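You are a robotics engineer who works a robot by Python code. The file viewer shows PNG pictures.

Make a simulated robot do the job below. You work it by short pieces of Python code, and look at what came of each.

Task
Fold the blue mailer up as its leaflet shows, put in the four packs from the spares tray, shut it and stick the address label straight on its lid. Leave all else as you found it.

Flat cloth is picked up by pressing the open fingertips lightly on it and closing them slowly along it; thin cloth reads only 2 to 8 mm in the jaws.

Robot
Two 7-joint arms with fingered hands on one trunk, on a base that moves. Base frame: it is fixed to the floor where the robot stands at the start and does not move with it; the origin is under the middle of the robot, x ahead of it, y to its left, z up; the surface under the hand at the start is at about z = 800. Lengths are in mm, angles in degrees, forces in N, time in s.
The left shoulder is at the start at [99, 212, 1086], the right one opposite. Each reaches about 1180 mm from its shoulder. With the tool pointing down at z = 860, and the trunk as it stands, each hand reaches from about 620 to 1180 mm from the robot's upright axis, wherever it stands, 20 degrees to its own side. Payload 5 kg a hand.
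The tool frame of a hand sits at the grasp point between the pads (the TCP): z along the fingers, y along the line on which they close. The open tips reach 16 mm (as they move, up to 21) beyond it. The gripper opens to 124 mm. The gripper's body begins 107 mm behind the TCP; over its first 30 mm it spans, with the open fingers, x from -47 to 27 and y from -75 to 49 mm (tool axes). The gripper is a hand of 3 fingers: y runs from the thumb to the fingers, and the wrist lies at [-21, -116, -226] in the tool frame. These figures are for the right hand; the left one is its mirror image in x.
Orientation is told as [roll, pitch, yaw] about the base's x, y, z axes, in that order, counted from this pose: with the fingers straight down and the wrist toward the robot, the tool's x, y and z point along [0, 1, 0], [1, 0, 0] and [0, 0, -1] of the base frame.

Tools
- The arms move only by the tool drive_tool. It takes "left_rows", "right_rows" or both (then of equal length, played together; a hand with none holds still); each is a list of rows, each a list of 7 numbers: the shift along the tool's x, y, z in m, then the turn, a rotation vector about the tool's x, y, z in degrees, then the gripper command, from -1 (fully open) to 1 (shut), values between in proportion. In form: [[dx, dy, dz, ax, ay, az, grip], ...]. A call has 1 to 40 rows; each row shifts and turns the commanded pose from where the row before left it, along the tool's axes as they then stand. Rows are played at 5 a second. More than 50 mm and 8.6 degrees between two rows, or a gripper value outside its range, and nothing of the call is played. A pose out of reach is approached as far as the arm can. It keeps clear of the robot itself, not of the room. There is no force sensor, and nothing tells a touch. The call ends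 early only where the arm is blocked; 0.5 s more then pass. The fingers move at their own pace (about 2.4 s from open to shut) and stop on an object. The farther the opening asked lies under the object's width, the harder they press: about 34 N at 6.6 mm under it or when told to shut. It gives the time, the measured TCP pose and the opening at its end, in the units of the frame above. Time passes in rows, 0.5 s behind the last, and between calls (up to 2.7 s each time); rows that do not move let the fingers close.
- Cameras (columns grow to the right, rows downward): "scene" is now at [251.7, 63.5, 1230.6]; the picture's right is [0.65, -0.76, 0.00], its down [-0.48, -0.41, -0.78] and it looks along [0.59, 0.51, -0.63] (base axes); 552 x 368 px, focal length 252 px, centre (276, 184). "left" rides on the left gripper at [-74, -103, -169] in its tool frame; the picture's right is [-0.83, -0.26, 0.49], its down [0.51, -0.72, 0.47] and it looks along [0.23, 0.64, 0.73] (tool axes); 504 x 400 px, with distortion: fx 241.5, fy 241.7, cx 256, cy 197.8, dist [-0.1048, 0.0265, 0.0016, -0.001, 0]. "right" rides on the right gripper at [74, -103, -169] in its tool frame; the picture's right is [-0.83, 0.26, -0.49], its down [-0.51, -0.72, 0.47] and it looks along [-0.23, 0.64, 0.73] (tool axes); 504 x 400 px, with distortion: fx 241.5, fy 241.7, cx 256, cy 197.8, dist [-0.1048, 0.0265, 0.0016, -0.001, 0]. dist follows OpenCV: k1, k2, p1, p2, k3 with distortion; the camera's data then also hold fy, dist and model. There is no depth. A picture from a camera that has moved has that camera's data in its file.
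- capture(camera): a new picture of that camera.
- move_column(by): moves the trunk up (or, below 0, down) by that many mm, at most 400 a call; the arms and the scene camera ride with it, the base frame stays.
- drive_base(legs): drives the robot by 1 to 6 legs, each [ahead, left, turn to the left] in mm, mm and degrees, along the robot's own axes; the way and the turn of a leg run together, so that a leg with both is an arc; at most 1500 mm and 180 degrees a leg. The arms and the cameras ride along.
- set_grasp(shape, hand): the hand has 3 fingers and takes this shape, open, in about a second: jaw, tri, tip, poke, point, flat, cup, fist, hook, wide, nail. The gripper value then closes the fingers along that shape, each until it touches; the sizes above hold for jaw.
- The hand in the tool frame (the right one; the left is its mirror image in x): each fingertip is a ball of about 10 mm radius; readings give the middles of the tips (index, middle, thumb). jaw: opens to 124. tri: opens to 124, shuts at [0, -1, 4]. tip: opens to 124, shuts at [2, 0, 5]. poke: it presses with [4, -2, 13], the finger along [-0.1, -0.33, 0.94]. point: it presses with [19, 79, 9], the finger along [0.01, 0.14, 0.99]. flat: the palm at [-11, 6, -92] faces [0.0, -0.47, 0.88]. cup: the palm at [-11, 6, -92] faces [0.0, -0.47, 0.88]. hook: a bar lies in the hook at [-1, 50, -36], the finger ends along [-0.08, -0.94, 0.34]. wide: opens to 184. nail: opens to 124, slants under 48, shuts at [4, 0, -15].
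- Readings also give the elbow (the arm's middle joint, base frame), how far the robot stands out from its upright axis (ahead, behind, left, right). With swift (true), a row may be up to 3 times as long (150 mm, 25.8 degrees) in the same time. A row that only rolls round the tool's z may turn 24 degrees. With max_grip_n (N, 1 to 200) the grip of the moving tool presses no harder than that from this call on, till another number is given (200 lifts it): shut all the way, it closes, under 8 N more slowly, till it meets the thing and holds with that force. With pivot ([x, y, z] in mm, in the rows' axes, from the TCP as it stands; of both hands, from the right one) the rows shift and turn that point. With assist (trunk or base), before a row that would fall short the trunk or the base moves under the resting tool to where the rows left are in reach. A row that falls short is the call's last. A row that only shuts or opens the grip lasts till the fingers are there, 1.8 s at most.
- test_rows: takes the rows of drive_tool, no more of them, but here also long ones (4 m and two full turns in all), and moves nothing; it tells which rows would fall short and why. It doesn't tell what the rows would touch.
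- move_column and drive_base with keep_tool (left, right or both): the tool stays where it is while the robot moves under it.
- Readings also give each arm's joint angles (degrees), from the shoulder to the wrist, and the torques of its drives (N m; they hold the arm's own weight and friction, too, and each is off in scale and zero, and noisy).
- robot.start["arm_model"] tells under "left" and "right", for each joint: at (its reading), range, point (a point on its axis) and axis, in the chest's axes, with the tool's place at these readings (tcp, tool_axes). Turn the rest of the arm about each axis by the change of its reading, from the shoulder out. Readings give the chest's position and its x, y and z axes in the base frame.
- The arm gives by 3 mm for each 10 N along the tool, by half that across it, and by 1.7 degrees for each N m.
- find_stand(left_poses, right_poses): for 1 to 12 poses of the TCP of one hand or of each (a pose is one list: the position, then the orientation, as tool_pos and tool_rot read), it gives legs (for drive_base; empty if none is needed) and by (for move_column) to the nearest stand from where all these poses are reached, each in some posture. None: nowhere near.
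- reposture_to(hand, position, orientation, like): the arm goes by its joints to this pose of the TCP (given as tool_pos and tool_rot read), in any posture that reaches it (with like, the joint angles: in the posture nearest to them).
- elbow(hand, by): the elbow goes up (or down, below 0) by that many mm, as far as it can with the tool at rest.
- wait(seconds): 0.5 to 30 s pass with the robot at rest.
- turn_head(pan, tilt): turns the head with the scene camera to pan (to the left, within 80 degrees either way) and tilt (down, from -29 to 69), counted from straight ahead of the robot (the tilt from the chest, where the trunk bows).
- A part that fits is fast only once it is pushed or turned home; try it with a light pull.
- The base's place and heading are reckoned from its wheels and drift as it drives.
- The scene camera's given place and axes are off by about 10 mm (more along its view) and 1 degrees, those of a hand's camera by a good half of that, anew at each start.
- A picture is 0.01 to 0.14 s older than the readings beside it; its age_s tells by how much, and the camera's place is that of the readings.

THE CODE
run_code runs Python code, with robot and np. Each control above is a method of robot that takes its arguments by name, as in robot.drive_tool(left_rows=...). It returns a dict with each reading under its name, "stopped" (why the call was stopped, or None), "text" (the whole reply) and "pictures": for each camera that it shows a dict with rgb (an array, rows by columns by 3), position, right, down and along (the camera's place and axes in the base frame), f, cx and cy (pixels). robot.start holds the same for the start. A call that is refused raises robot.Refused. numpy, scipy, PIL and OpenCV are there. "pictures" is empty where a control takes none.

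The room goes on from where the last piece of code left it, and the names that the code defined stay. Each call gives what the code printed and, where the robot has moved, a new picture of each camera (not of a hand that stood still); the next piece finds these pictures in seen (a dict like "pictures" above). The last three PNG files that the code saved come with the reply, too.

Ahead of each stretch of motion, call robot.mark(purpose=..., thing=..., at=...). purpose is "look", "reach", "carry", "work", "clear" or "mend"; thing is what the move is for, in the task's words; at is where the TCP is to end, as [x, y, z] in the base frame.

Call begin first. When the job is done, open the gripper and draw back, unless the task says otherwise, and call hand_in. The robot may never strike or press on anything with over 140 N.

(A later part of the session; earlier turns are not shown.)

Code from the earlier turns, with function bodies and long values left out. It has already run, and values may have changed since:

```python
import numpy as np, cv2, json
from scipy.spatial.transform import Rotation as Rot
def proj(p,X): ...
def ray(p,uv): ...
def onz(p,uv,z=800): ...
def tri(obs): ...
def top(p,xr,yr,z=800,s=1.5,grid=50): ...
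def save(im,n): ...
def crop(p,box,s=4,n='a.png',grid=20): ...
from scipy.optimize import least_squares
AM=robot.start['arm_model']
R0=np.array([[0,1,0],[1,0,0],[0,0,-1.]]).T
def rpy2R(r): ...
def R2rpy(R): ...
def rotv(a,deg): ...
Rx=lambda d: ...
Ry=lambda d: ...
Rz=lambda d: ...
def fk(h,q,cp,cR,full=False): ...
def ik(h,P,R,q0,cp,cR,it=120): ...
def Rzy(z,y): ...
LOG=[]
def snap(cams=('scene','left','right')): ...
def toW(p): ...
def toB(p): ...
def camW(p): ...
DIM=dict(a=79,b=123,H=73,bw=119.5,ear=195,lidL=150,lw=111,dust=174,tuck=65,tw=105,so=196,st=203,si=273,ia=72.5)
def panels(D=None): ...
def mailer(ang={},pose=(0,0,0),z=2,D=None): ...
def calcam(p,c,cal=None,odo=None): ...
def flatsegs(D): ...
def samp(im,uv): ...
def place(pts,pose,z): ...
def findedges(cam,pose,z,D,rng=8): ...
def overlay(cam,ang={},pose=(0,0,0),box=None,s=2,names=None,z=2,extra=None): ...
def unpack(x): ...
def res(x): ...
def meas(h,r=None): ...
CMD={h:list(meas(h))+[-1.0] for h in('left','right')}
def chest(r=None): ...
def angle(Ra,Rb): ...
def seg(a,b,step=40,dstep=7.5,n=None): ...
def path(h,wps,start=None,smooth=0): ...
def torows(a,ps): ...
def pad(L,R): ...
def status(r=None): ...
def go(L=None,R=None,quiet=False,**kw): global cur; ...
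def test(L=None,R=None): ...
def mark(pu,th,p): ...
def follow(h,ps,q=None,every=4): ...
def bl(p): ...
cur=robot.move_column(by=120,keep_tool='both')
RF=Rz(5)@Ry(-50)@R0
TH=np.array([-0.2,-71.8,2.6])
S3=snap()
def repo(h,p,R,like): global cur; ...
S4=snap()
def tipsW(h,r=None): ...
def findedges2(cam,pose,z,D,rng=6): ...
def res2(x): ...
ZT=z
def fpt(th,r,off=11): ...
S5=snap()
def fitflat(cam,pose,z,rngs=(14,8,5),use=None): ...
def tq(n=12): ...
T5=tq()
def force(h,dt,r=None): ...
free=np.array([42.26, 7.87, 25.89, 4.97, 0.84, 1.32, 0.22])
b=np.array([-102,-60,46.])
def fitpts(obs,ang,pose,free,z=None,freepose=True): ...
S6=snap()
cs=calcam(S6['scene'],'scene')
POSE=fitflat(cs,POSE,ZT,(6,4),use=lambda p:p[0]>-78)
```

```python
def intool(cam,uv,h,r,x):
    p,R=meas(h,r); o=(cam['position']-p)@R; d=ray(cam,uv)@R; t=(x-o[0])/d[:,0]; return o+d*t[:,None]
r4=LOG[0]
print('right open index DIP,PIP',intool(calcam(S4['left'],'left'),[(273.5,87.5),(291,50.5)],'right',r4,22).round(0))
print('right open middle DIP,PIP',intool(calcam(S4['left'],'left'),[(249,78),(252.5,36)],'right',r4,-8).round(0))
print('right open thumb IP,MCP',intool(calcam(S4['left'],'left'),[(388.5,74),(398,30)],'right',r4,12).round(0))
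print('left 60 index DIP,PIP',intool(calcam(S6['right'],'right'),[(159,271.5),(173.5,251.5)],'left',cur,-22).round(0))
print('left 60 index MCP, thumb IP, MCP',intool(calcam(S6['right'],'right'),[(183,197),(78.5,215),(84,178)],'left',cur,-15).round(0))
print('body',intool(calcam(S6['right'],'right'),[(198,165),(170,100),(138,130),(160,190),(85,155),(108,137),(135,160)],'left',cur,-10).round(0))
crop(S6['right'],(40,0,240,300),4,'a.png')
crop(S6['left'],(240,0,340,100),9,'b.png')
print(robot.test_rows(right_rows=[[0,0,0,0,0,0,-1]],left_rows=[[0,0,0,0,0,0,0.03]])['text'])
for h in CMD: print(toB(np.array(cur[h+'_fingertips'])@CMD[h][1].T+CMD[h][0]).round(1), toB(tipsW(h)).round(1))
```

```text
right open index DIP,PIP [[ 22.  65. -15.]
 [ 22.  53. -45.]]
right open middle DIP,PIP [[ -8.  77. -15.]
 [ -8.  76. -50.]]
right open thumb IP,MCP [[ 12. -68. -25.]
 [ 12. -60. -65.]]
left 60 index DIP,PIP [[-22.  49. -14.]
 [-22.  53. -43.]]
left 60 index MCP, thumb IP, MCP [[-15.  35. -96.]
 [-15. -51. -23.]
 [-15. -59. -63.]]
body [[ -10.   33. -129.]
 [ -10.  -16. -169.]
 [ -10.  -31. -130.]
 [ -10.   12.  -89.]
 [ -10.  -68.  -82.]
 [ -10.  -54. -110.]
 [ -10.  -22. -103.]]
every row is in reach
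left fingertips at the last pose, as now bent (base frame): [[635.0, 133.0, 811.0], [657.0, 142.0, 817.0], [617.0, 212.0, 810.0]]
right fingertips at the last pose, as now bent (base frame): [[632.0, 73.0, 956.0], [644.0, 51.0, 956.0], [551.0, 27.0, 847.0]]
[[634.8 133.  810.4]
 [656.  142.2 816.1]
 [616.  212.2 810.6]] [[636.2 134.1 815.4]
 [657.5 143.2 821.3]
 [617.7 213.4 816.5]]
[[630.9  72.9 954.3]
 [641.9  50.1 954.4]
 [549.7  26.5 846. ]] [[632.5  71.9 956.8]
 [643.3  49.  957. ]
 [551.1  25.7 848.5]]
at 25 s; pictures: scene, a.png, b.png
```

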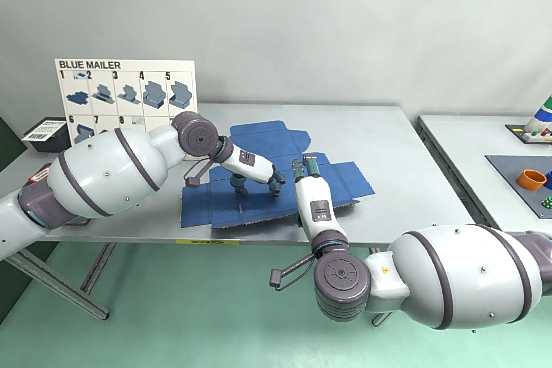

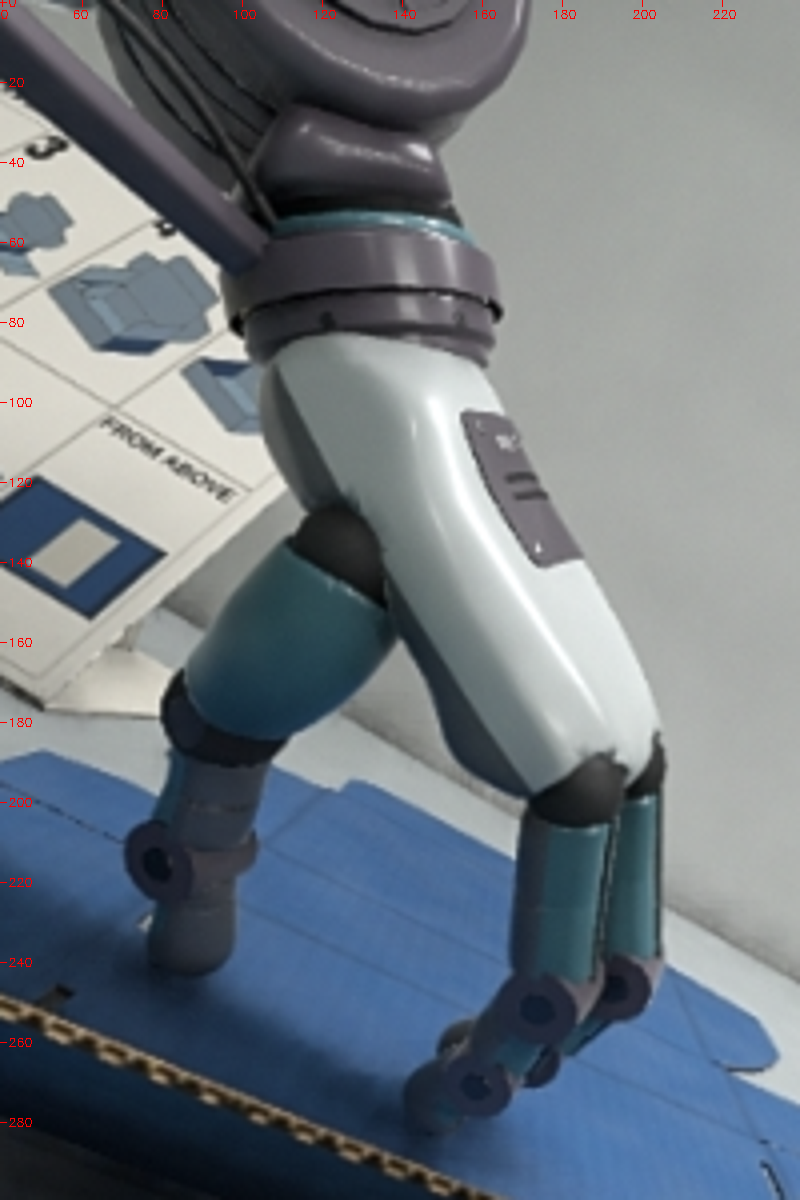

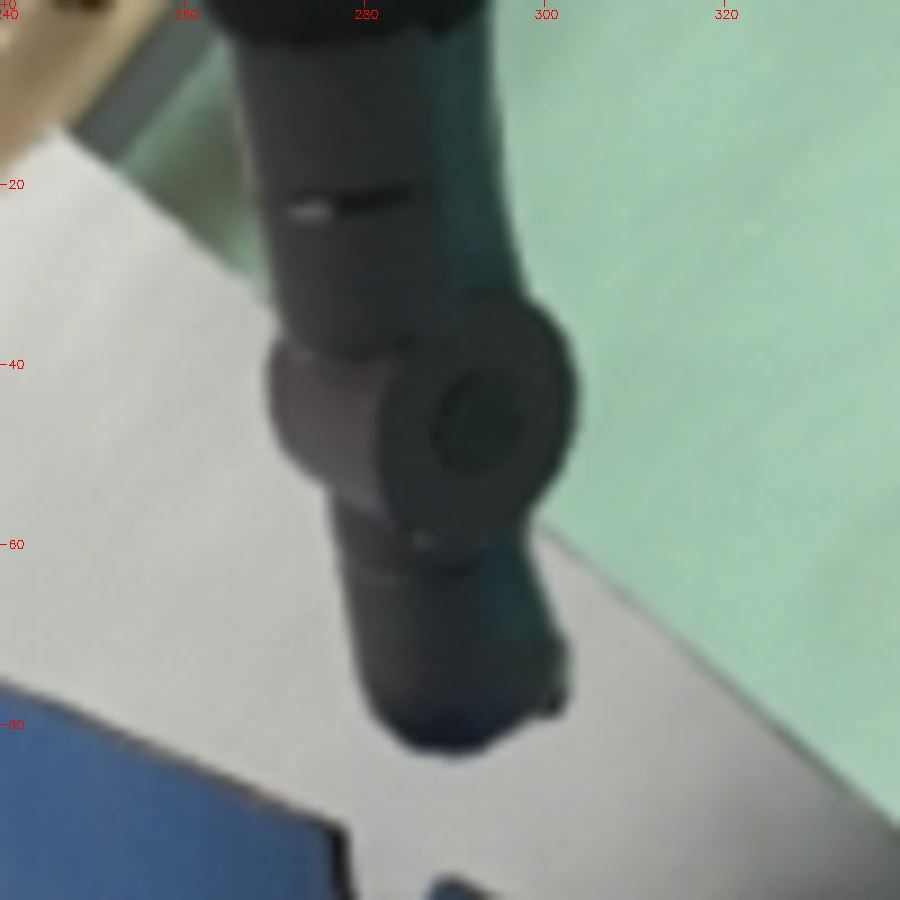

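```python
def handsph(h,pose,q=None):
    p,R,g=pose; o=62*(1-g); I=lambda a,b,c:np.array([np.interp(o,[0,60,124],v) for v in zip(a,b,c)])
    ch={'idx':[(I((8,10,5),(8.5,39,5),(9,71,4)),10),(I((9,22,-12),(9,49,-14),(9,65,-15)),12),(I((10,38,-42),(10,53,-43),(10,53,-45)),13),((10,35,-96),15)],
     'mid':[(I((-16,10,5),(-15.5,40,5),(-16,72,5)),10),(I((-17,24,-12),(-17,52,-13),(-17,77,-15)),12),(I((-19,44,-42),(-19,60,-43),(-19,76,-50)),13),((-22,35,-100),15)],
     'thb':[(I((0,-11,4),(0,-41,3),(0,-72,2.5)),11),(I((0,-25,-19),(0,-51,-23),(0,-68,-25)),14),(I((0,-45,-57),(0,-59,-63),(0,-60,-65)),17),((0,-50,-90),24),((-3,-42,-112),22)],
     'palm1':[((8,25,-106),20),((3,-55,-160),22)],'palm2':[((-22,25,-108),20),((-28,-55,-165),22)],
     'wrist':[((-21,-75,-172),40),((-21,-116,-226),58)],'cam':[((0,-90,-190),12),((60,-103,-175),12),((78,-110,-178),26)]}
    C=[];r=[];N=[]
    for n,c in ch.items():
        for (a,ra),(b,rb) in zip(c,c[1:]):
            a=np.array(a,float);b=np.array(b,float);k=max(2,int(np.linalg.norm(a-b)/8))
            for u in np.linspace(0,1,k): C.append(a*(1-u)+b*u); r.append(ra*(1-u)+rb*u); N.append(n)
    C=np.array(C)*([-1,1,1] if h=='left' else 1); C=C@R.T+p; r=list(r)
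    if q is not None:
        pts=fk(h,q,*chest(),True)[2]; ex=[]
        for u in np.linspace(.1,.85,10): ex.append(pts[5]*(1-u)+pts[4]*u if False else pts[5]+(pts[4]-pts[5])*u*1.2); r.append(np.interp(u,[.1,.3,.5,.85],[42,60,78,62])); N.append('fore')
        C=np.r_[C,ex]
    return C,np.array(r),np.array(N)
def polydist(C,poly):
    n=np.cross(poly[1]-poly[0],poly[2]-poly[1]); n/=np.linalg.norm(n); d=(C-poly[0])@n; ins=np.ones(len(C),bool); de=np.full(len(C),1e9)
    for a,b in zip(poly,np.roll(poly,-1,0)):
        e=b-a; ins&=(np.cross(e,C-a)@n>=0); t=np.clip((C-a)@e/(e@e),0,1); de=np.minimum(de,np.linalg.norm(C-a-t[:,None]*e,axis=1))
    return np.where(ins,abs(d),de)
def clear(hs,M,thr=8):
    C,r,N=hs; out=[]
    for n,pl in M.items():
        d=polydist(C,pl)-r-1.5
        for part in dict.fromkeys(N):
            m=d[N==part].min()
            if m<thr: out.append(f'{n}/{part}:{m:.0f}')
    on=(C[:,0]>-126-r); t=np.where(on,C[:,2]-r,999); k=t.argmin()
    if t[k]<thr+7: out.append(f'table/{N[k]}:{t[k]:.0f}')
    return ' '.join(out)
def hh(a,b):
    d=np.linalg.norm(a[0][:,None]-b[0][None],axis=2)-a[1][:,None]-b[1][None]; i,j=np.unravel_index(d.argmin(),d.shape); return f'hands {a[2][i]}/{b[2][j]}:{d[i,j]:.0f}'
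def check(h,ps,Ms=None,other=None,q=None,every=1,thr=8):
    q=q if q is not None else cur[h+'_joint angles']; cp,cR=chest()
    for i,b in enumerate(ps):
        q,e1,e2,m=ik(h,b[0],b[1],q,cp,cR,30)
        if i%every and i!=len(ps)-1 and e1<2: continue
        hs=handsph(h,b,q); s=''
        if Ms is not None: s+=clear(hs,Ms[i] if isinstance(Ms,list) else Ms,thr)
        if other is not None: s+=' | '+hh(hs,other[i] if isinstance(other,list) else other)
        print(i,q.round(0),'IK!%.0f'%e1 if e1>2 else '',round(m),s)
    return q
def sync(h):
    import re
    t=robot.test_rows(**{h+'_rows':[[0,0,0,0,0,0,float(CMD[h][2])]]})['text']
    a=np.array(json.loads(re.search(r'frame\): (\[\[.*\]\])',t).group(1))); d=(toW(a)-(np.array(cur[h+'_fingertips'])@CMD[h][1].T+CMD[h][0])).mean(0)
    CMD[h][0]=CMD[h][0]+d; return d
print(sync('left'),sync('right'))
# right beak under the lid, rolling with it
P1=np.array([5,-5,0.])
def lidlift(th,r=90,Y=-85):
    t=np.radians(th); p=np.array([P1[0]+79.3+r*np.cos(t)+22*np.sin(t),P1[1]+Y,2+r*np.sin(t)-22*np.cos(t)])
    u=np.clip((th-30)/85,0,1); yaw=0+22*u; sl=18+14*u
    z=Rz(yaw)@np.array([0,np.cos(np.radians(sl)),-np.sin(np.radians(sl))]); ro=np.radians(25+65*u)
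    return [p,Rzy(z,[np.cos(ro),0,np.sin(ro)]),1.0]
ths=[35,45,60,75,90,105,117]
RL=Ry(-30)@Rz(-90)@R0; hold=[np.array([-8,25,17.]),RL,-0.8]
ql=check('left',[hold]*2,mailer({'F':41,'B':119,'lid':5},P1)[0],every=5)
q=check('right',[lidlift(t) for t in ths],[mailer({'F':41,'B':t,'lid':4},P1)[0] for t in ths],handsph('left',hold,ql),q=[80,40,-40,80,90,-60,30],thr=15)
```

```text
[ 0.65 -0.39  0.31] [ 1.62 -0.02  1.42]
0 [ 81.  44. -65. 116.  57. -52. -34.]  28 base/idx:-5 base/mid:7 base/thb:0 lid/wrist:-1 T/wrist:-7 dL/wrist:2 table/idx:-1
1 [ 81.  44. -65. 116.  57. -52. -34.]  28 base/idx:-5 base/mid:7 base/thb:0 lid/wrist:-1 T/wrist:-7 dL/wrist:2 table/idx:-1
0 [ 61.  21. -17.  70. 113. -51. -26.]  44 B/thb:-7 lid/idx:-2 lid/thb:-3 eBR/thb:-18 dR/idx:-15 dR/mid:12 dR/thb:-2 dR/palm1:-16 dR/palm2:7 iR/wrist:-2 iR/fore:1 table/fore:-55 | hands thb/mid:134
1 [ 62.  19. -13.  68. 111. -60. -32.]  42 B/thb:-6 lid/idx:2 lid/thb:-3 eBR/thb:-19 dR/idx:-11 dR/thb:-4 dR/palm1:-18 dR/palm2:11 iR/wrist:14 iR/fore:-1 table/fore:-48 | hands thb/mid:132
2 [ 65.  17. -10.  65. 111. -70. -42.]  40 B/thb:-4 lid/idx:7 lid/thb:-2 eBR/thb:-12 dR/idx:3 dR/thb:-4 dR/palm1:-6 iR/fore:0 table/fore:-36 | hands thb/mid:126
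3 [ 67.  16.  -9.  62. 113. -81. -52.]  34 B/thb:1 lid/idx:7 lid/thb:1 eBR/thb:-1 dR/thb:-0 dR/palm1:10 iR/fore:6 table/fore:-23 | hands thb/mid:113
4 [ 71.  15. -10.  59. 116. -91. -63.]  24 B/thb:6 lid/idx:6 lid/thb:6 eBR/thb:7 dR/thb:5 iR/fore:14 table/fore:-8 | hands thb/mid:98
5 [  74.   16.  -15.   55.  120. -101.  -75.]  14 B/thb:7 lid/idx:5 lid/thb:6 eBR/thb:11 dR/thb:10 table/fore:9 | hands idx/mid:78
6 [  76.   17.  -20.   54.  123. -106.  -83.]  9 B/thb:6 lid/idx:5 lid/thb:6 eBR/thb:13 dR/thb:11 table/fore:18 | hands idx/mid:59
at 25 s; pictures: scene
```

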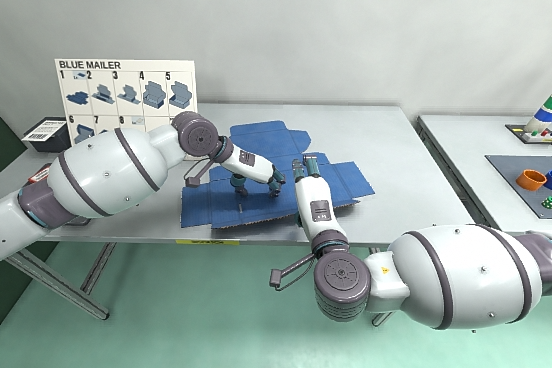

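```python
def ik(h,P,R,q0,cp,cR,it=120,k0=0.02):
    rg=np.array(AM[h]['range']); q=np.array(q0,float); mid=rg.mean(1); half=(rg[:,1]-rg[:,0])/2
    for k in range(it):
        p,r,pts,axs=fk(h,q,cp,cR,True)
        e=np.r_[(P-p)/300,Rot.from_matrix(R@r.T).as_rotvec()]
        J=np.vstack([np.cross(axs,p-pts).T/300,axs.T])
        n=np.linalg.norm(e); e=e*min(1,0.3/max(n,1e-9))
        u=(q-mid)/half; g=-k0*np.sign(u)*np.clip(abs(u)-.85,0,1)*10*(k<it-8); g[3]=0
        Jp=J.T@np.linalg.inv(J@J.T+1e-3*np.eye(6))
        dq=Jp@e+(np.eye(7)-Jp@J)@g
        q=np.clip(q+np.degrees(dq),rg[:,0],rg[:,1])
        if n<1e-4 and not g.any(): break
    p,r=fk(h,q,cp,cR)
    return q,np.linalg.norm(P-p),np.degrees(np.linalg.norm(Rot.from_matrix(R@r.T).as_rotvec())),np.min(half-abs(q-mid))
def swivel(h,pose,q0):
    cp,cR=chest(); q,e,_,m=ik(h,pose[0],pose[1],q0,cp,cR); out=[]
    if e>2: print('no ik',q.round(0),e); return
    for sg in(1,-1):
        qq=q.copy(); prev=None
        for i in range(14):
            p,r,pts,axs=fk(h,qq,cp,cR,True); J=np.vstack([np.cross(axs,p-pts).T/300,axs.T]); n=np.linalg.svd(J)[2][-1]
            if prev is None: n=n*sg
            elif n@prev<0: n=-n
            prev=n; qq,e,e2,m=ik(h,pose[0],pose[1],qq+n*20,cp,cR,20,0)
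            if e>2 or m<1: break
            out.append((fk(h,qq,cp,cR,True)[2][3][2],qq.copy(),m))
    for z,qq,m in sorted(out,key=lambda t:t[0])[::2]: print('  elbz',round(z),qq.round(0),round(m))
FT=np.array([-3.5,71.3,4.5])
def lidlift(th,r=88,Y=-98):
    t=np.radians(th); p=np.array([P1[0]+79.3+r*np.cos(t)+14*np.sin(t),P1[1]+Y,2+r*np.sin(t)-14*np.cos(t)])
    ro=np.interp(th,[25,117],[25,85]); sl=np.interp(th,[25,117],[0,22]); yaw=np.interp(th,[25,117],[0,-5])
    R=Rz(yaw)@Rx(-sl)@Ry(-ro)@Rzy([0,1,0],[0,0,-1])
    return [p-R@FT,R,-1.0]
ths=[25,35,45,60,75,90,105,117]
for t in (25,70,117): print(t); swivel('right',lidlift(t),[80,40,-40,80,90,-60,80])
q=check('right',[lidlift(t) for t in ths],[mailer({'F':41,'B':t,'lid':4},P1)[0] for t in ths],handsph('left',hold,ql),q=[90,40,-50,80,70,-60,100],thr=15)
```

```text
25
  elbz 20 [ 63.   7.   7.  84.  59. -97.  87.] 18
  elbz 30 [ 63.  16.  -4.  84.  69. -89.  92.] 26
  elbz 55 [ 64.  25. -15.  84.  79. -79.  94.] 36
  elbz 182 [ 80.  44. -53.  84. 107. -54.  93.] 57
  elbz 269 [ 97.  49. -80.  84. 126. -42.  85.] 38
  elbz 344 [ 112.   49. -104.   84.  148.  -35.   72.] 16
70
  elbz -29 [ 53.  -1.  12. 106.  47. -93.  66.] 22
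  elbz -12 [  56.  -11.   21.  106.   38. -101.   58.] 12
  elbz 21 [  60.  -20.   31.  106.   29. -107.   49.] 3
  elbz 86 [ 58.  41. -27. 106.  73. -53.  89.] 38
  elbz 246 [ 85.  57. -68. 106.  85. -28.  97.] 38
  elbz 335 [108.  59. -97. 106.  93. -15.  98.] 38
  elbz 402 [ 124.   56. -118.  106.  110.   -6.   87.] 29
  elbz 424 [ 129.   55. -125.  106.  138.   -3.   61.] 22
117
  elbz -69 [ 38.   2.  10. 119.  53. -78.  39.] 25
  elbz -57 [ 37.  14.   2. 119.  57. -67.  46.] 25
  elbz -24 [ 37.  26.  -6. 119.  60. -56.  54.] 25
  elbz 82 [ 45.  47. -25. 119.  61. -36.  70.] 25
  elbz 217 [ 68.  63. -59. 119.  45. -18. 100.] 25
  elbz 268 [ 84.  65. -78. 119.  25. -13. 124.] 25
  elbz 306 [ 96.  66. -93. 119.   3. -12. 150.] 22
0 [ 74.  40. -42.  84.  99. -60.  95.]  55 B/mid:3 lid/idx:-2 lid/mid:3 eBR/mid:-10 dR/idx:-12 dR/mid:7 table/mid:3 | hands thb/mid:142
1 [ 73.  42. -42.  89.  95. -56.  94.]  55 B/mid:3 lid/idx:-2 lid/mid:3 eBR/mid:-8 dR/idx:-13 dR/mid:5 table/mid:18 | hands thb/mid:130
2 [ 71.  45. -42.  95.  91. -52.  94.]  49 B/mid:2 lid/idx:-2 lid/mid:2 eBR/mid:-6 dR/idx:-13 dR/mid:3 | hands thb/mid:115
3 [ 69.  48. -42. 102.  83. -46.  94.]  42 B/mid:1 lid/idx:-2 lid/mid:1 eBR/mid:-2 dR/idx:-13 dR/mid:1 | hands thb/mid:91
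4 [ 66.  51. -42. 108.  76. -40.  93.]  36 B/mid:-0 lid/idx:-1 lid/mid:-1 eBR/mid:1 dR/idx:-13 dR/mid:-1 | hands thb/mid:68
5 [ 62.  53. -42. 113.  68. -35.  91.]  31 B/mid:-1 lid/idx:1 lid/mid:-2 eBR/mid:2 dR/idx:-14 dR/mid:-2 dR/palm1:10 | hands thb/mid:50
6 [ 58.  56. -42. 117.  60. -29.  87.]  27 B/mid:-2 lid/idx:3 lid/mid:-3 eBR/mid:3 dR/idx:-15 dR/mid:-1 dR/palm1:-0 | hands thb/mid:47
7 [ 55.  57. -42. 119.  56. -25.  83.]  25 B/mid:-2 lid/idx:6 lid/mid:-3 eBR/mid:4 dR/idx:-8 dR/mid:-1 dR/palm1:-7 dR/palm2:12 | hands thb/idx:53
at 25 s; pictures: none, as the robot has not moved
```

```python
P1=np.array([12,-8,0.])
PU=Rzy([0,1,0],[0,0,-1])
def lidpose(th,r,Y,ro,pit,sl,yaw=0,P=None,off=13):
    P=P1 if P is None else P
    t=np.radians(th); p=np.array([79.3+r*np.cos(t)+off*np.sin(t),Y,2+r*np.sin(t)-off*np.cos(t)])
    R=Rz(P[2]+yaw)@Rx(-sl)@Ry(-ro)@Rx(pit)@PU; p=Rz(P[2])@p+[P[0],P[1],0]
    return [p-R@FT,R,-1.0]
LW=[(14,172,-160,8,5,0,-15),(30,165,-140,25,12,0,-12),(45,135,-108,40,16,0,-6),(60,98,-100,50,18,3,0),(75,78,-100,58,18,6,0),(90,72,-100,66,18,10,2),(105,70,-100,74,16,14,2),(117,68,-100,80,14,17,2)]
RL=Rx(-1.8)@Ry(-35)@Rz(-90)@R0; hold=[np.array([P1[0]-2,P1[1]+28,22.]),RL,-1]
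ql=check('left',[hold],mailer({'F':41,'B':119,'lid':2},P1)[0],every=5)
q=check('right',[lidpose(*w) for w in LW],[mailer({'F':41,'B':w[0],'lid':0},P1)[0] for w in LW],handsph('left',hold,ql),q=[95,40,-70,60,110,-50,100],thr=10)
A=lidpose(*LW[0]); Wt=[A[0]+[-30,-110,35],A[1],-1]
p0,Rr,_=CMD['right']
mid=Rz(-35)@Rx(20)@Ry(-15)@R0
pr_=path('right',[(p0+[-10,-60,70],Rz(0)@Ry(-42)@R0,-1,35),([60,-270,190],mid,-1,40,8),(Wt[0],Wt[1],-1,40,8)],smooth=3)
print(len(pr_)); check('right',pr_,mailer({'F':41},POSE)[0],handsph('left',CMD['left'],cur['left_joint angles']),every=2,thr=20)
test(R=pr_)
```

```text
0 [ 79.  44. -64. 116.  53. -48. -35.]  28 base/idx:2 base/thb:3 table/idx:6
0 [ 92.  41. -64.  63. 122. -56.  99.]  42 dR/idx:-3 dR/mid:1 table/mid:6 | hands mid/mid:230
1 [ 85.  44. -57.  73. 125. -49.  83.]  39 dR/idx:-7 dR/mid:1 | hands mid/mid:208
2 [ 78.  45. -50.  79. 128. -49.  64.]  36 lid/idx:2 lid/mid:1 dR/idx:-10 dR/mid:2 | hands mid/mid:160
3 [ 74.  46. -47.  82. 129. -53.  51.]  35 B/mid:6 lid/idx:3 lid/mid:-0 dR/idx:-3 dR/mid:5 | hands mid/mid:117
4 [ 70.  48. -46.  88. 127. -49.  44.]  37 B/mid:-2 lid/idx:4 lid/mid:0 eBR/mid:0 dR/idx:-0 dR/mid:6 | hands mid/mid:93
5 [ 68.  50. -45.  91. 125. -49.  37.]  39 B/idx:9 B/mid:-3 lid/idx:6 lid/mid:3 eBR/mid:3 dR/idx:4 dR/mid:8 | hands mid/mid:79
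6 [ 66.  53. -44.  97. 121. -44.  33.]  43 B/idx:9 B/mid:-4 lid/idx:8 lid/mid:4 eBR/mid:4 dR/idx:7 dR/mid:8 | hands mid/mid:66
7 [ 63.  54. -44. 101. 118. -40.  29.]  43 B/idx:9 B/mid:-5 lid/idx:9 lid/mid:4 eBR/mid:3 dR/idx:9 dR/mid:8 | hands mid/mid:56
23
0 [  97.   49. -101.  139.  -25.  -89.   97.]  5  | hands idx/palm2:82
2 [102.  54. -96. 143. -12. -90.  96.]  1  | hands idx/palm2:138
4 [104.  58. -89. 140.   2. -89. 101.]  4  | hands thb/idx:161
6 [105.  61. -84. 133.  16. -87. 106.]  11  | hands thb/idx:187
8 [106.  62. -79. 125.  30. -84. 109.]  19  | hands thb/mid:210
10 [105.  62. -76. 118.  43. -78. 111.]  26  | hands thb/mid:220
12 [104.  62. -72. 110.  56. -71. 111.]  34  | hands thb/mid:228
14 [102.  61. -70. 101.  70. -66. 109.]  43  | hands thb/mid:243
16 [ 99.  59. -67.  92.  84. -63. 106.]  52  | hands thb/mid:263
18 [ 96.  56. -64.  83.  98. -61. 102.]  54  | hands thb/mid:288
20 [ 93.  52. -60.  73. 111. -62.  99.]  53  | hands mid/mid:311
22 [ 90.  48. -56.  64. 122. -65.  97.]  42  | hands mid/mid:307
23 rows: every row is in reach
right fingertips at the last pose, as now bent (base frame): [[948.0, -71.0, 868.0], [924.0, -72.0, 864.0], [920.0, -88.0, 1008.0]]
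at 25 s; pictures: scene
```

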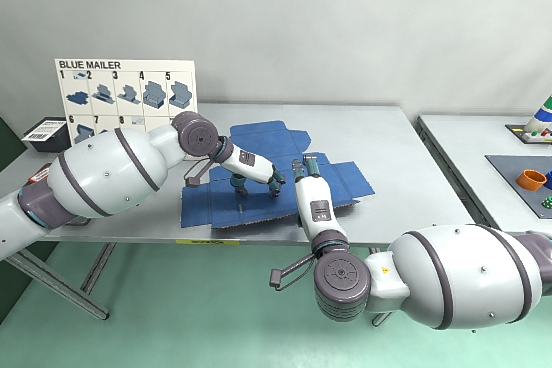

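```python
def carry(pose,Pa,Pb):
    R=Rz(Pb[2]-Pa[2]); return [R@(pose[0]-[Pa[0],Pa[1],0])+[Pb[0],Pb[1],0],R@pose[1],pose[2]]
tgt=carry(CMD['left'],POSE,P1); tgt[0][2]+=2
pl_=[list(CMD['left'])]*5+seg(CMD['left'],tgt,n=10)
mark('mend','blue mailer: turn it square',tgt[0])
go(L=pl_,R=pr_)
S7=snap(); cs=calcam(S7['scene'],'scene')
POSE=fitflat(cs,P1,ZT,use=lambda p:p[0]>-78)
save(overlay(cs,{'F':41},POSE,(160,105,400,260),5,z=ZT),'a.png')
```

```text
t 30.4 stopped None
left W [ 3.8 52.8 22.1] err [0.6 1.4 4.8] rot err [ 0.9 -0.3  0.3] open 59.6 q [ 85.  42. -63. 102.  89. -63. -60.] elb [-296.  509.  198.]
right W [ 222.5 -287.2  136.2] err [ 0.  -0.5 -0.2] rot err [-0.  -0.3  0. ] open 122.9 q [ 89.  47. -55.  63. 121. -66.  97.] elb [-312. -540.  238.]
fit 23 [-6.93 -7.53  0.62] 2.7405552620981553
at 30 s; pictures: scene, right, left, a.png
```

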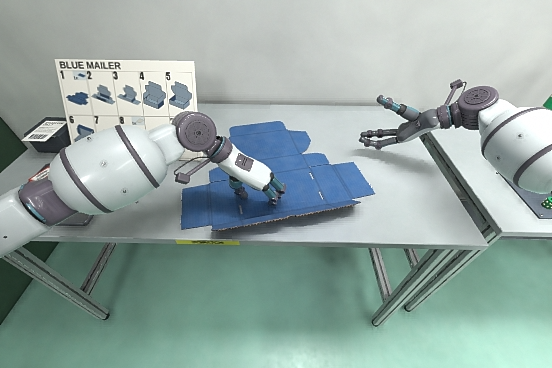

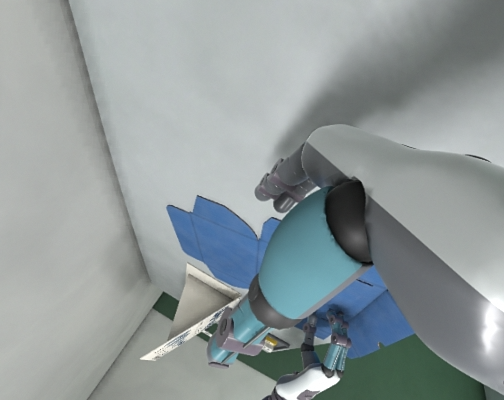

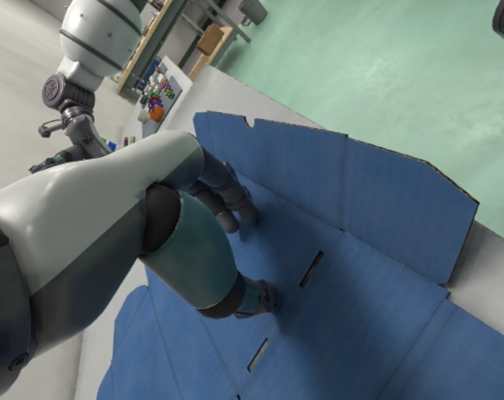

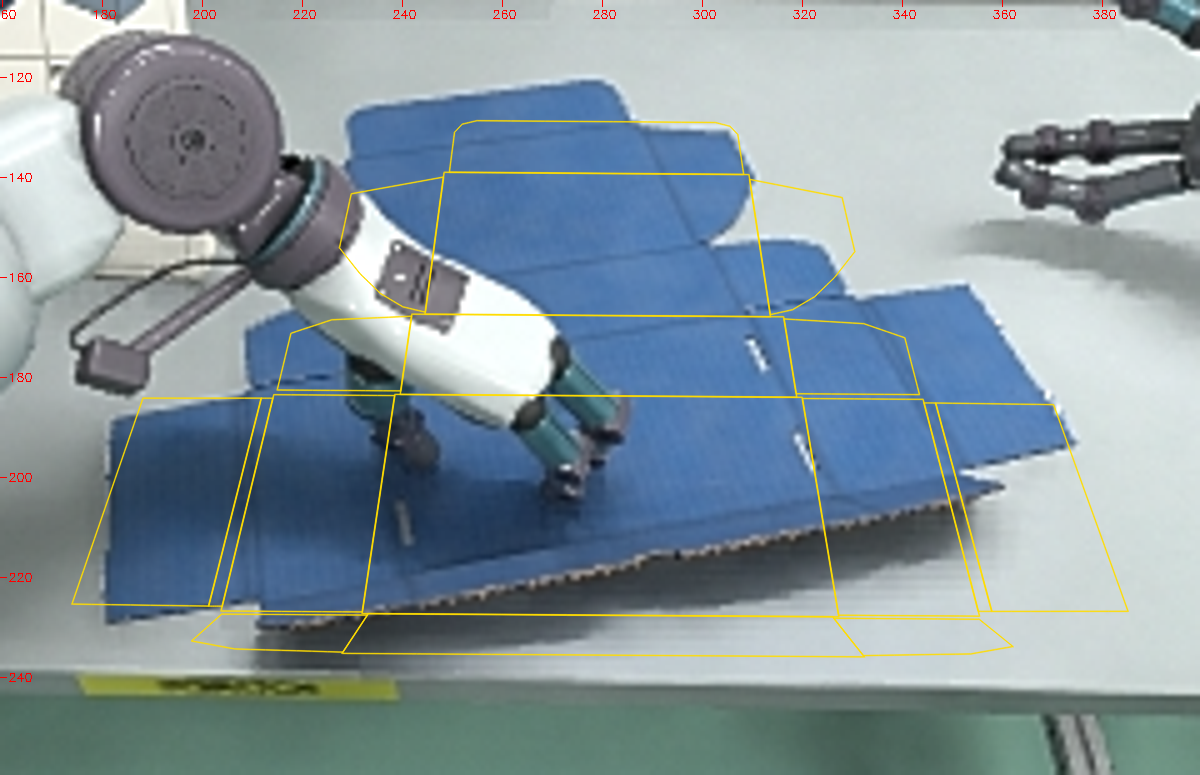

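```python
POSE=fitflat(cs,[44,-3,13.8],ZT,(8,5),use=lambda p:p[0]>-78)
def inB(p,R,P=None):
    P=POSE if P is None else P
    return [Rz(P[2])@np.array(p,float)+[P[0],P[1],0],Rz(P[2])@R]
RP=Rx(-0.8)@Ry(-10)@Rz(-90)@R0
LT=np.array([-4.8,0,3.4])   # middle between left index and thumb
def onwall(th,r=50,off=11.5):
    t=np.radians(th); return np.array([-79.3-r*np.cos(t)+off*np.sin(t),0,2+r*np.sin(t)+off*np.cos(t)])-RP@LT
a=inB(onwall(41)+[8,0,18],RP); b=inB(onwall(41),RP)
pl_=path('left',[(CMD['left'][0]+[0,0,30],None,-0.5,15),(a[0]+[20,5,12],a[1],-1,20,6),(a[0],a[1],-1,10),(b[0],b[1],-1,8)],smooth=1)
check('left',pl_,mailer({'F':41},POSE)[0],every=2)
fl=[inB(onwall(t),RP)+[-1] for t in(33,25,17,9,2)]
check('left',fl,mailer({'F':0},POSE)[0],q=pl_ and [75,45,-62,120,70,-60,-30])
M,_=mailer({},POSE); print(M['dL'].round(0))
print(onz(calcam(S3['scene'],'scene'),[(200.5,160),(212,128)],0))
```

```text
fit 106 [41.73 -3.61 14.23] 0.5450295392623801
0 [ 86.  42. -62. 102.  91. -63. -60.]  42 
2 [ 87.  42. -63. 105.  87. -63. -50.]  39 
4 [ 88.  40. -64. 110.  76. -62. -30.]  34 
6 [ 89.  38. -65. 114.  67. -64. -12.]  30 
8 [ 88.  38. -66. 116.  64. -65.  -8.]  28 
10 [ 87.  38. -66. 117.  63. -64.  -8.]  27 
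12 [ 86.  38. -67. 117.  61. -64.  -7.]  27 F/idx:-3 F/thb:3
0 [ 81.  36. -61. 117.  59. -68.  -9.]  27 
1 [ 80.  36. -61. 118.  59. -67.  -9.]  26 
2 [ 80.  36. -62. 118.  58. -67.  -9.]  26 
3 [ 79.  36. -62. 118.  57. -67.  -9.]  26 F/idx:7 F/thb:7 table/idx:11
4 [ 79.  36. -62. 118.  57. -66.  -9.]  26 F/idx:1 F/mid:5 F/thb:1 table/idx:5
[[164. 142.   2.]
 [165. 158.   2.]
 [173. 177.   2.]
 [189. 197.   2.]
 [211. 221.   2.]
 [270. 236.   2.]
 [306. 178.   2.]]
[[180.47 256.     0.  ]
 [371.26 254.04   0.  ]]
at 30 s; pictures: none, as the robot has not moved
```

```python
fl=[inB(onwall(t),RP)+[-1] for t in(34,27,20,13,7,2,-1.5)]
mark('work','blue mailer: rock the lid off the table',fl[-1][0])
go(L=pl_+fl)
print(tipsW('left'))
S8=snap()
```

```text
t 34.9 stopped None
left W [-79.1 -33.8  18.5] err [0.8 0.6 2.1] rot err [-0.4 -0.2  0.1] open 116.3 q [ 83.  38. -67. 118.  57. -62.  -6.] elb [-293.  484.  171.]
right W [ 222.8 -287.4  135.9] err [ 0.4 -0.7 -0.5] rot err [-0.1 -0.2 -0.2] open 122.9 q [ 90.  48. -56.  63. 122. -65.  97.] elb [-313. -543.  241.]
[[ -69.88 -103.49   14.11]
 [ -45.6   -98.55   18.35]
 [ -95.31   37.15   15.47]]
at 35 s; pictures: scene, left
```

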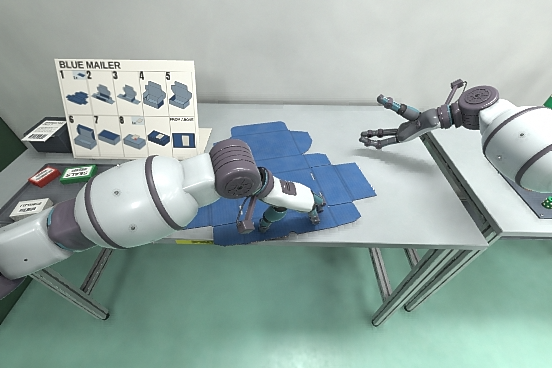

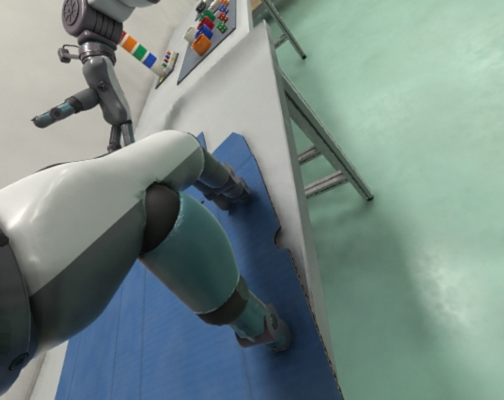

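```python
cs=calcam(S8['scene'],'scene')
POSE=fitflat(cs,POSE,ZT,(8,5))
save(overlay(cs,{'F':0},POSE,(160,105,400,260),5,z=ZT),'a.png')
save(overlay(calcam(S8['right'],'right'),{'F':0},POSE,(140,170,440,400),4,z=ZT),'b.png')
crop(S8['left'],(150,100,380,400),4,'c.png')
print(cur['left_joint torques'],cur['left_fingertips'])
```

```text
fit 120 [38.93 -5.75 13.62] 0.8626456847228425
[36.04, 4.96, 22.05, 5.13, 0.24, 0.95, 0.1] [[-9.2, 69.7, 4.3], [15.9, 71.0, 4.5], [1.5, -72.8, 1.8]]
at 35 s; pictures: a.png, b.png, c.png
```

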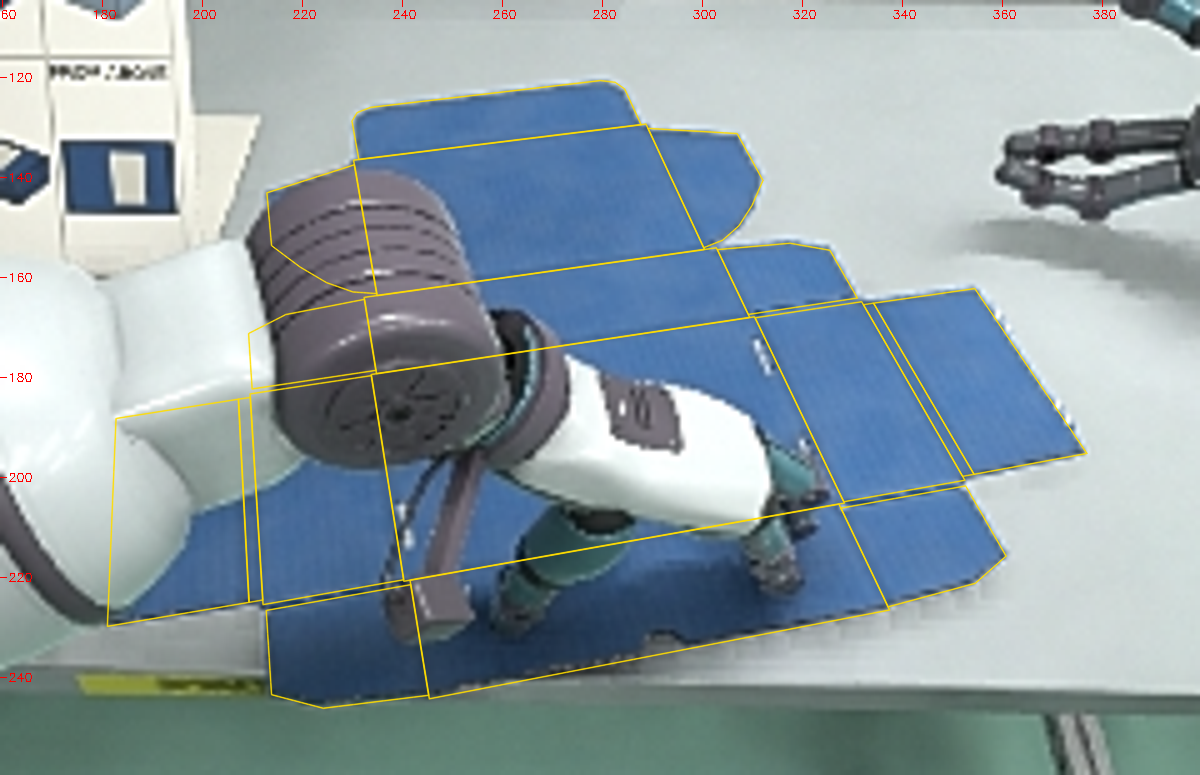

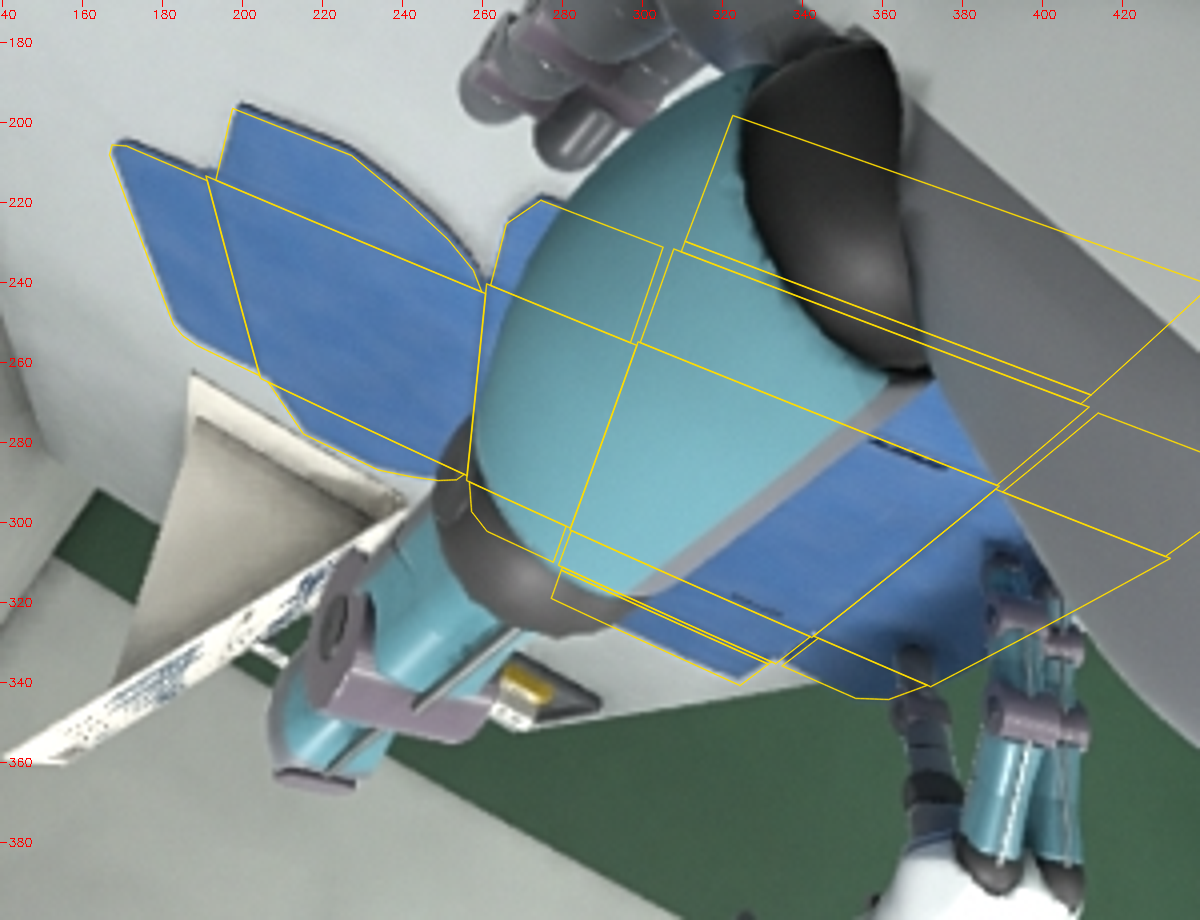

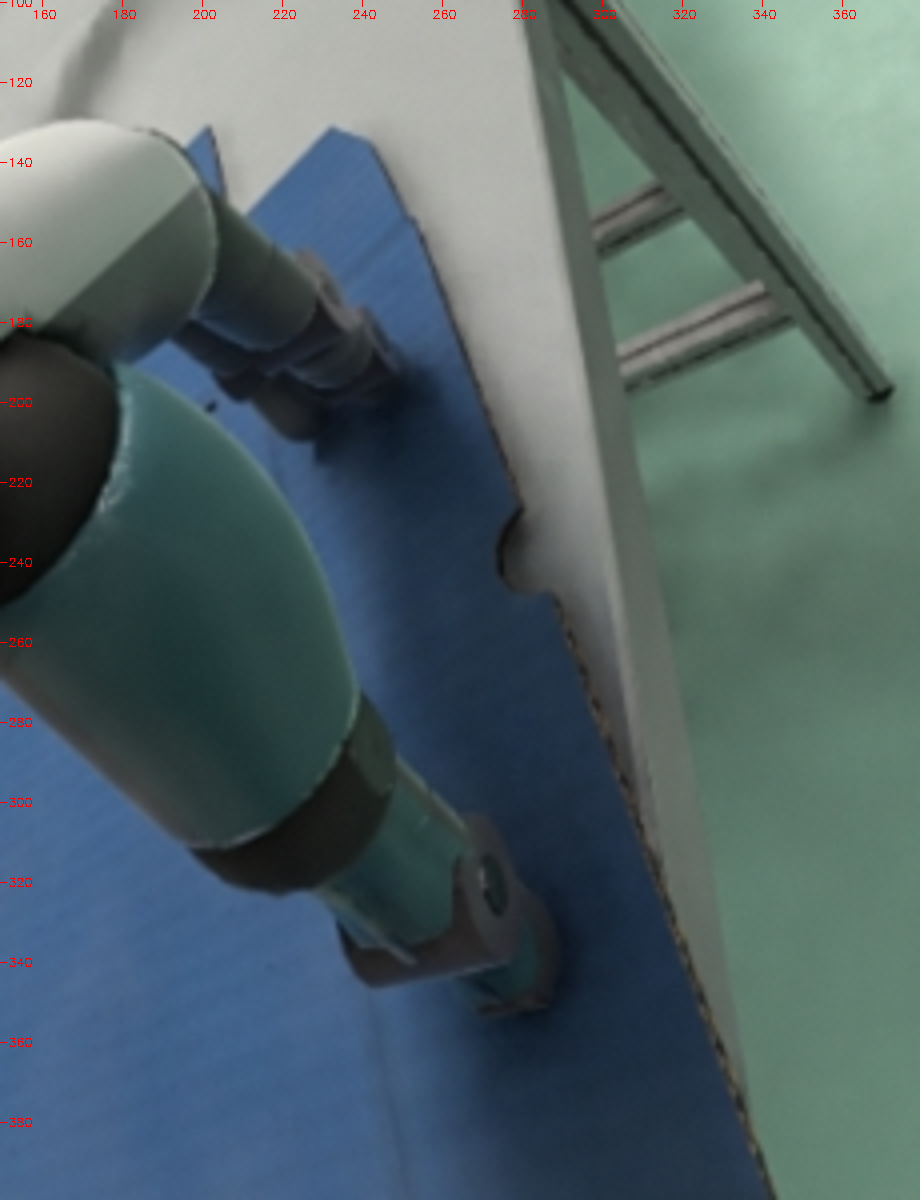

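```python
def edgeres(cams,pose,hb,hf=0):
    pts,ns,ty=flatsegs(DIM); out=[]
    zz=ZT+np.interp(pts[:,0],[-152,-79,79,374],[0,hf,hb,0])
    for cam,(I,UV) in cams:
        P0=place(pts[I],pose,0);P0[:,2]=zz[I]; tg=np.c_[-ns[I][:,1],ns[I][:,0]]; P1_=place(pts[I]+tg,pose,0); P1_[:,2]=zz[I]
        u0=proj(cam,P0);t=proj(cam,P1_)-u0;t/=np.linalg.norm(t,axis=1,keepdims=True)
        out.append((UV-u0)[:,0]*t[:,1]-(UV-u0)[:,1]*t[:,0])
    return np.concatenate(out)
for S in (S8,S7):
    cams=[]
    for c in S:
        cam=calcam(S[c],c); ob=findedges(cam,POSE if S is S8 else [41.7,-3.6,14.2],ZT,DIM,8); pts=flatsegs(DIM)[0]; ob=[o for o in ob if pts[o[0]][0]>-78]; print(c,len(ob))
        if ob: cams.append((cam,([i for i,_ in ob],np.array([u for _,u in ob]))))
    s=least_squares(lambda x:edgeres(cams,x[:3],x[3],x[4])/.3,np.r_[POSE,0,0],loss='soft_l1'); print(s.x,np.median(abs(s.fun))*.3)
r6=LOG[4] if False else [r for r in LOG if abs(r['t']-25.3)<.2][0]
print(intool(calcam(S6['left'],'left'),[(289.5,73.5),(302.3,78),(299,79.3),(302.5,72)],'right',r6,0).round(1))
a=crop(S7['scene'],(300,140,390,230),7,None); b=crop(S8['scene'],(300,140,390,230),7,None); save(np.concatenate([a,b],1),'a.png')
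crop(S4['left'],(235,70,290,120),16,'b.png',10)
```

```text
scene 86
left 7
right 43
[38.96 -7.3  13.63 -2.6  -2.43] 0.2919119240959643
scene 106
left 11
right 39
[41.6  -4.21 14.14 -3.44 -0.92] 0.3386744505291936
[[ -0.  -74.1   5.8]
 [  0.  -88.6  10.1]
 [  0.  -85.2  11.3]
 [  0.  -87.7   4.4]]
at 35 s; pictures: a.png, b.png
```

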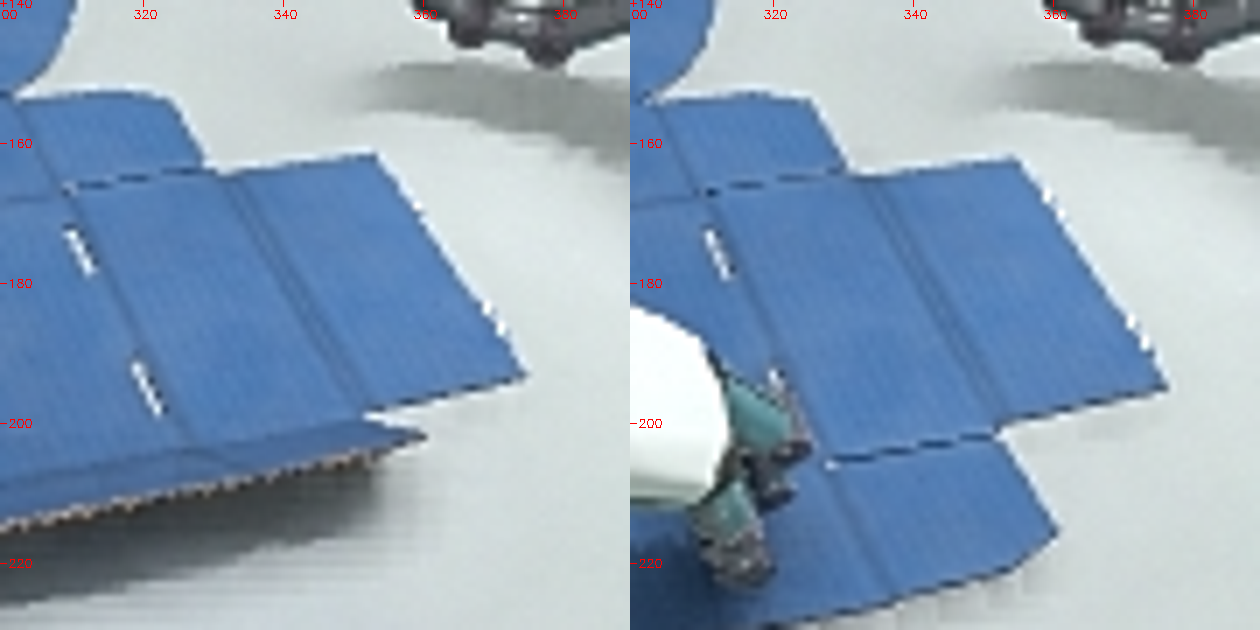

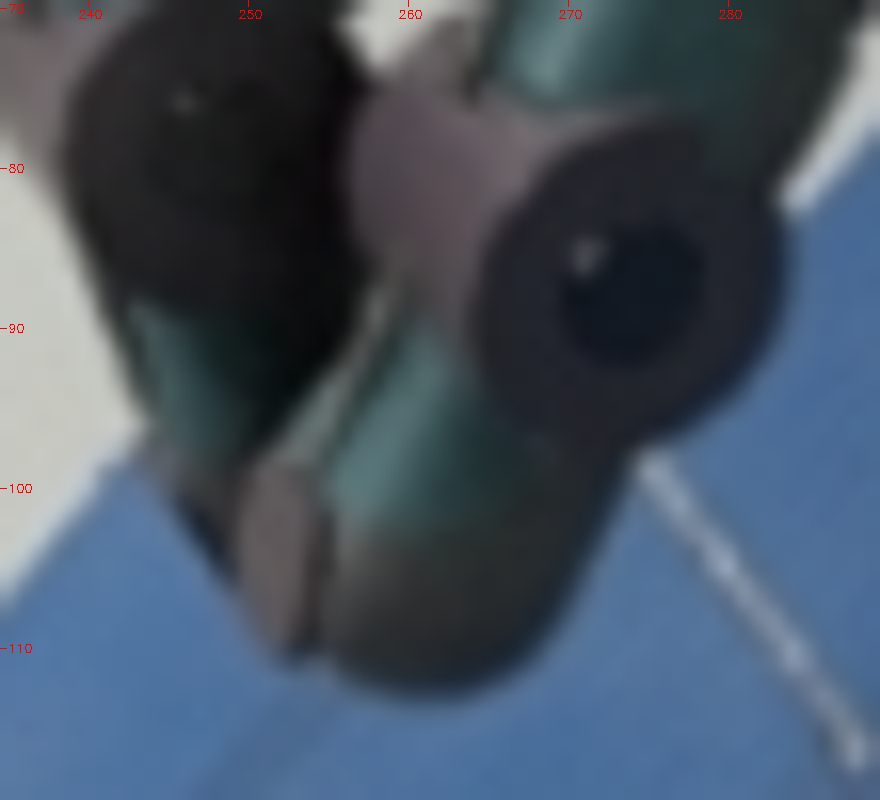

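```python
POSE=np.array([39,-6.5,13.6])
RL=Rx(-1.8)@Ry(-35)@Rz(-90)@R0
def holdpose(X,Y,R,dz,h='left',P=None):
    t=np.array([[-9.5,71.4,4.4],[15,71.6,4.8],[-0.2,-71.4,2.4]])*([1,1,1] if h=='left' else [-1,1,1])
    w=t@R.T; z=13.8-min(w[0,2],w[1,2])
    return inB([X,Y,z+dz],R,P)+[-1.0]
h0=holdpose(0,25,RL,8); h1=holdpose(0,25,RL,-4)
p0=CMD['left'][0]
pl_=path('left',[(p0+[18,4,35],None,-1,14),(h0[0]+[-45,-10,35],h0[1],-1,25,6),(h0[0],h0[1],-1,18),(h1[0],h1[1],-1,4)],smooth=1)
check('left',pl_,mailer({'F':30},POSE)[0],every=3)
mark('mend','blue mailer: hold the floor panel',h1[0])
go(L=pl_); print(tipsW('left'),cur['left_joint torques'],cur['left_fingertips'])
S9=snap(); cs=calcam(S9['scene'],'scene'); POSE=fitflat(cs,POSE,ZT,(8,5),use=lambda p:p[0]>-78)
save(overlay(calcam(S9['left'],'left'),{'F':25},POSE,None,2,z=ZT),'a.png')
```

```text
0 [ 84.  38. -67. 118.  59. -63.  -6.]  26 F/idx:-8 F/mid:0 F/thb:-11 table/idx:14
3 [ 86.  39. -66. 119.  57. -64.  -7.]  25 
6 [ 84.  41. -67. 122.  42. -61.  -9.]  22 
9 [ 83.  42. -68. 119.  37. -56. -11.]  25 
12 [ 83.  41. -68. 115.  37. -53. -13.]  29 base/idx:5 base/thb:6 table/idx:8
14 [ 82.  41. -69. 115.  37. -52. -13.]  29 base/idx:-3 base/thb:-2 table/idx:0
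t 38.8 stopped None
left W [32.5 18.8 16.6] err [-0.6  1.  -0. ] rot err [-0.1  0.2 -0. ] open 119.0 q [ 82.  41. -68. 115.  37. -52. -14.] elb [-310.  502.  177.]
right W [ 222.9 -287.5  135.9] err [ 0.5 -0.8 -0.5] rot err [-0.1 -0.2 -0.2] open 122.9 q [ 89.  48. -56.  63. 122. -65.  97.] elb [-313. -543.  241.]
[[ 45.55 -52.76  10.49]
 [ 64.37 -46.29  24.33]
 [ 16.41  89.32  12.39]] [38.54, 6.33, 24.48, 5.63, -0.57, 1.33, 0.18] [[-8.3, 72.4, 4.6], [15.9, 71.0, 4.5], [-0.3, -72.4, 2.0]]
fit 84 [37.82 -5.7  13.62] 0.4544631257405598
at 39 s; pictures: scene, left, a.png
```

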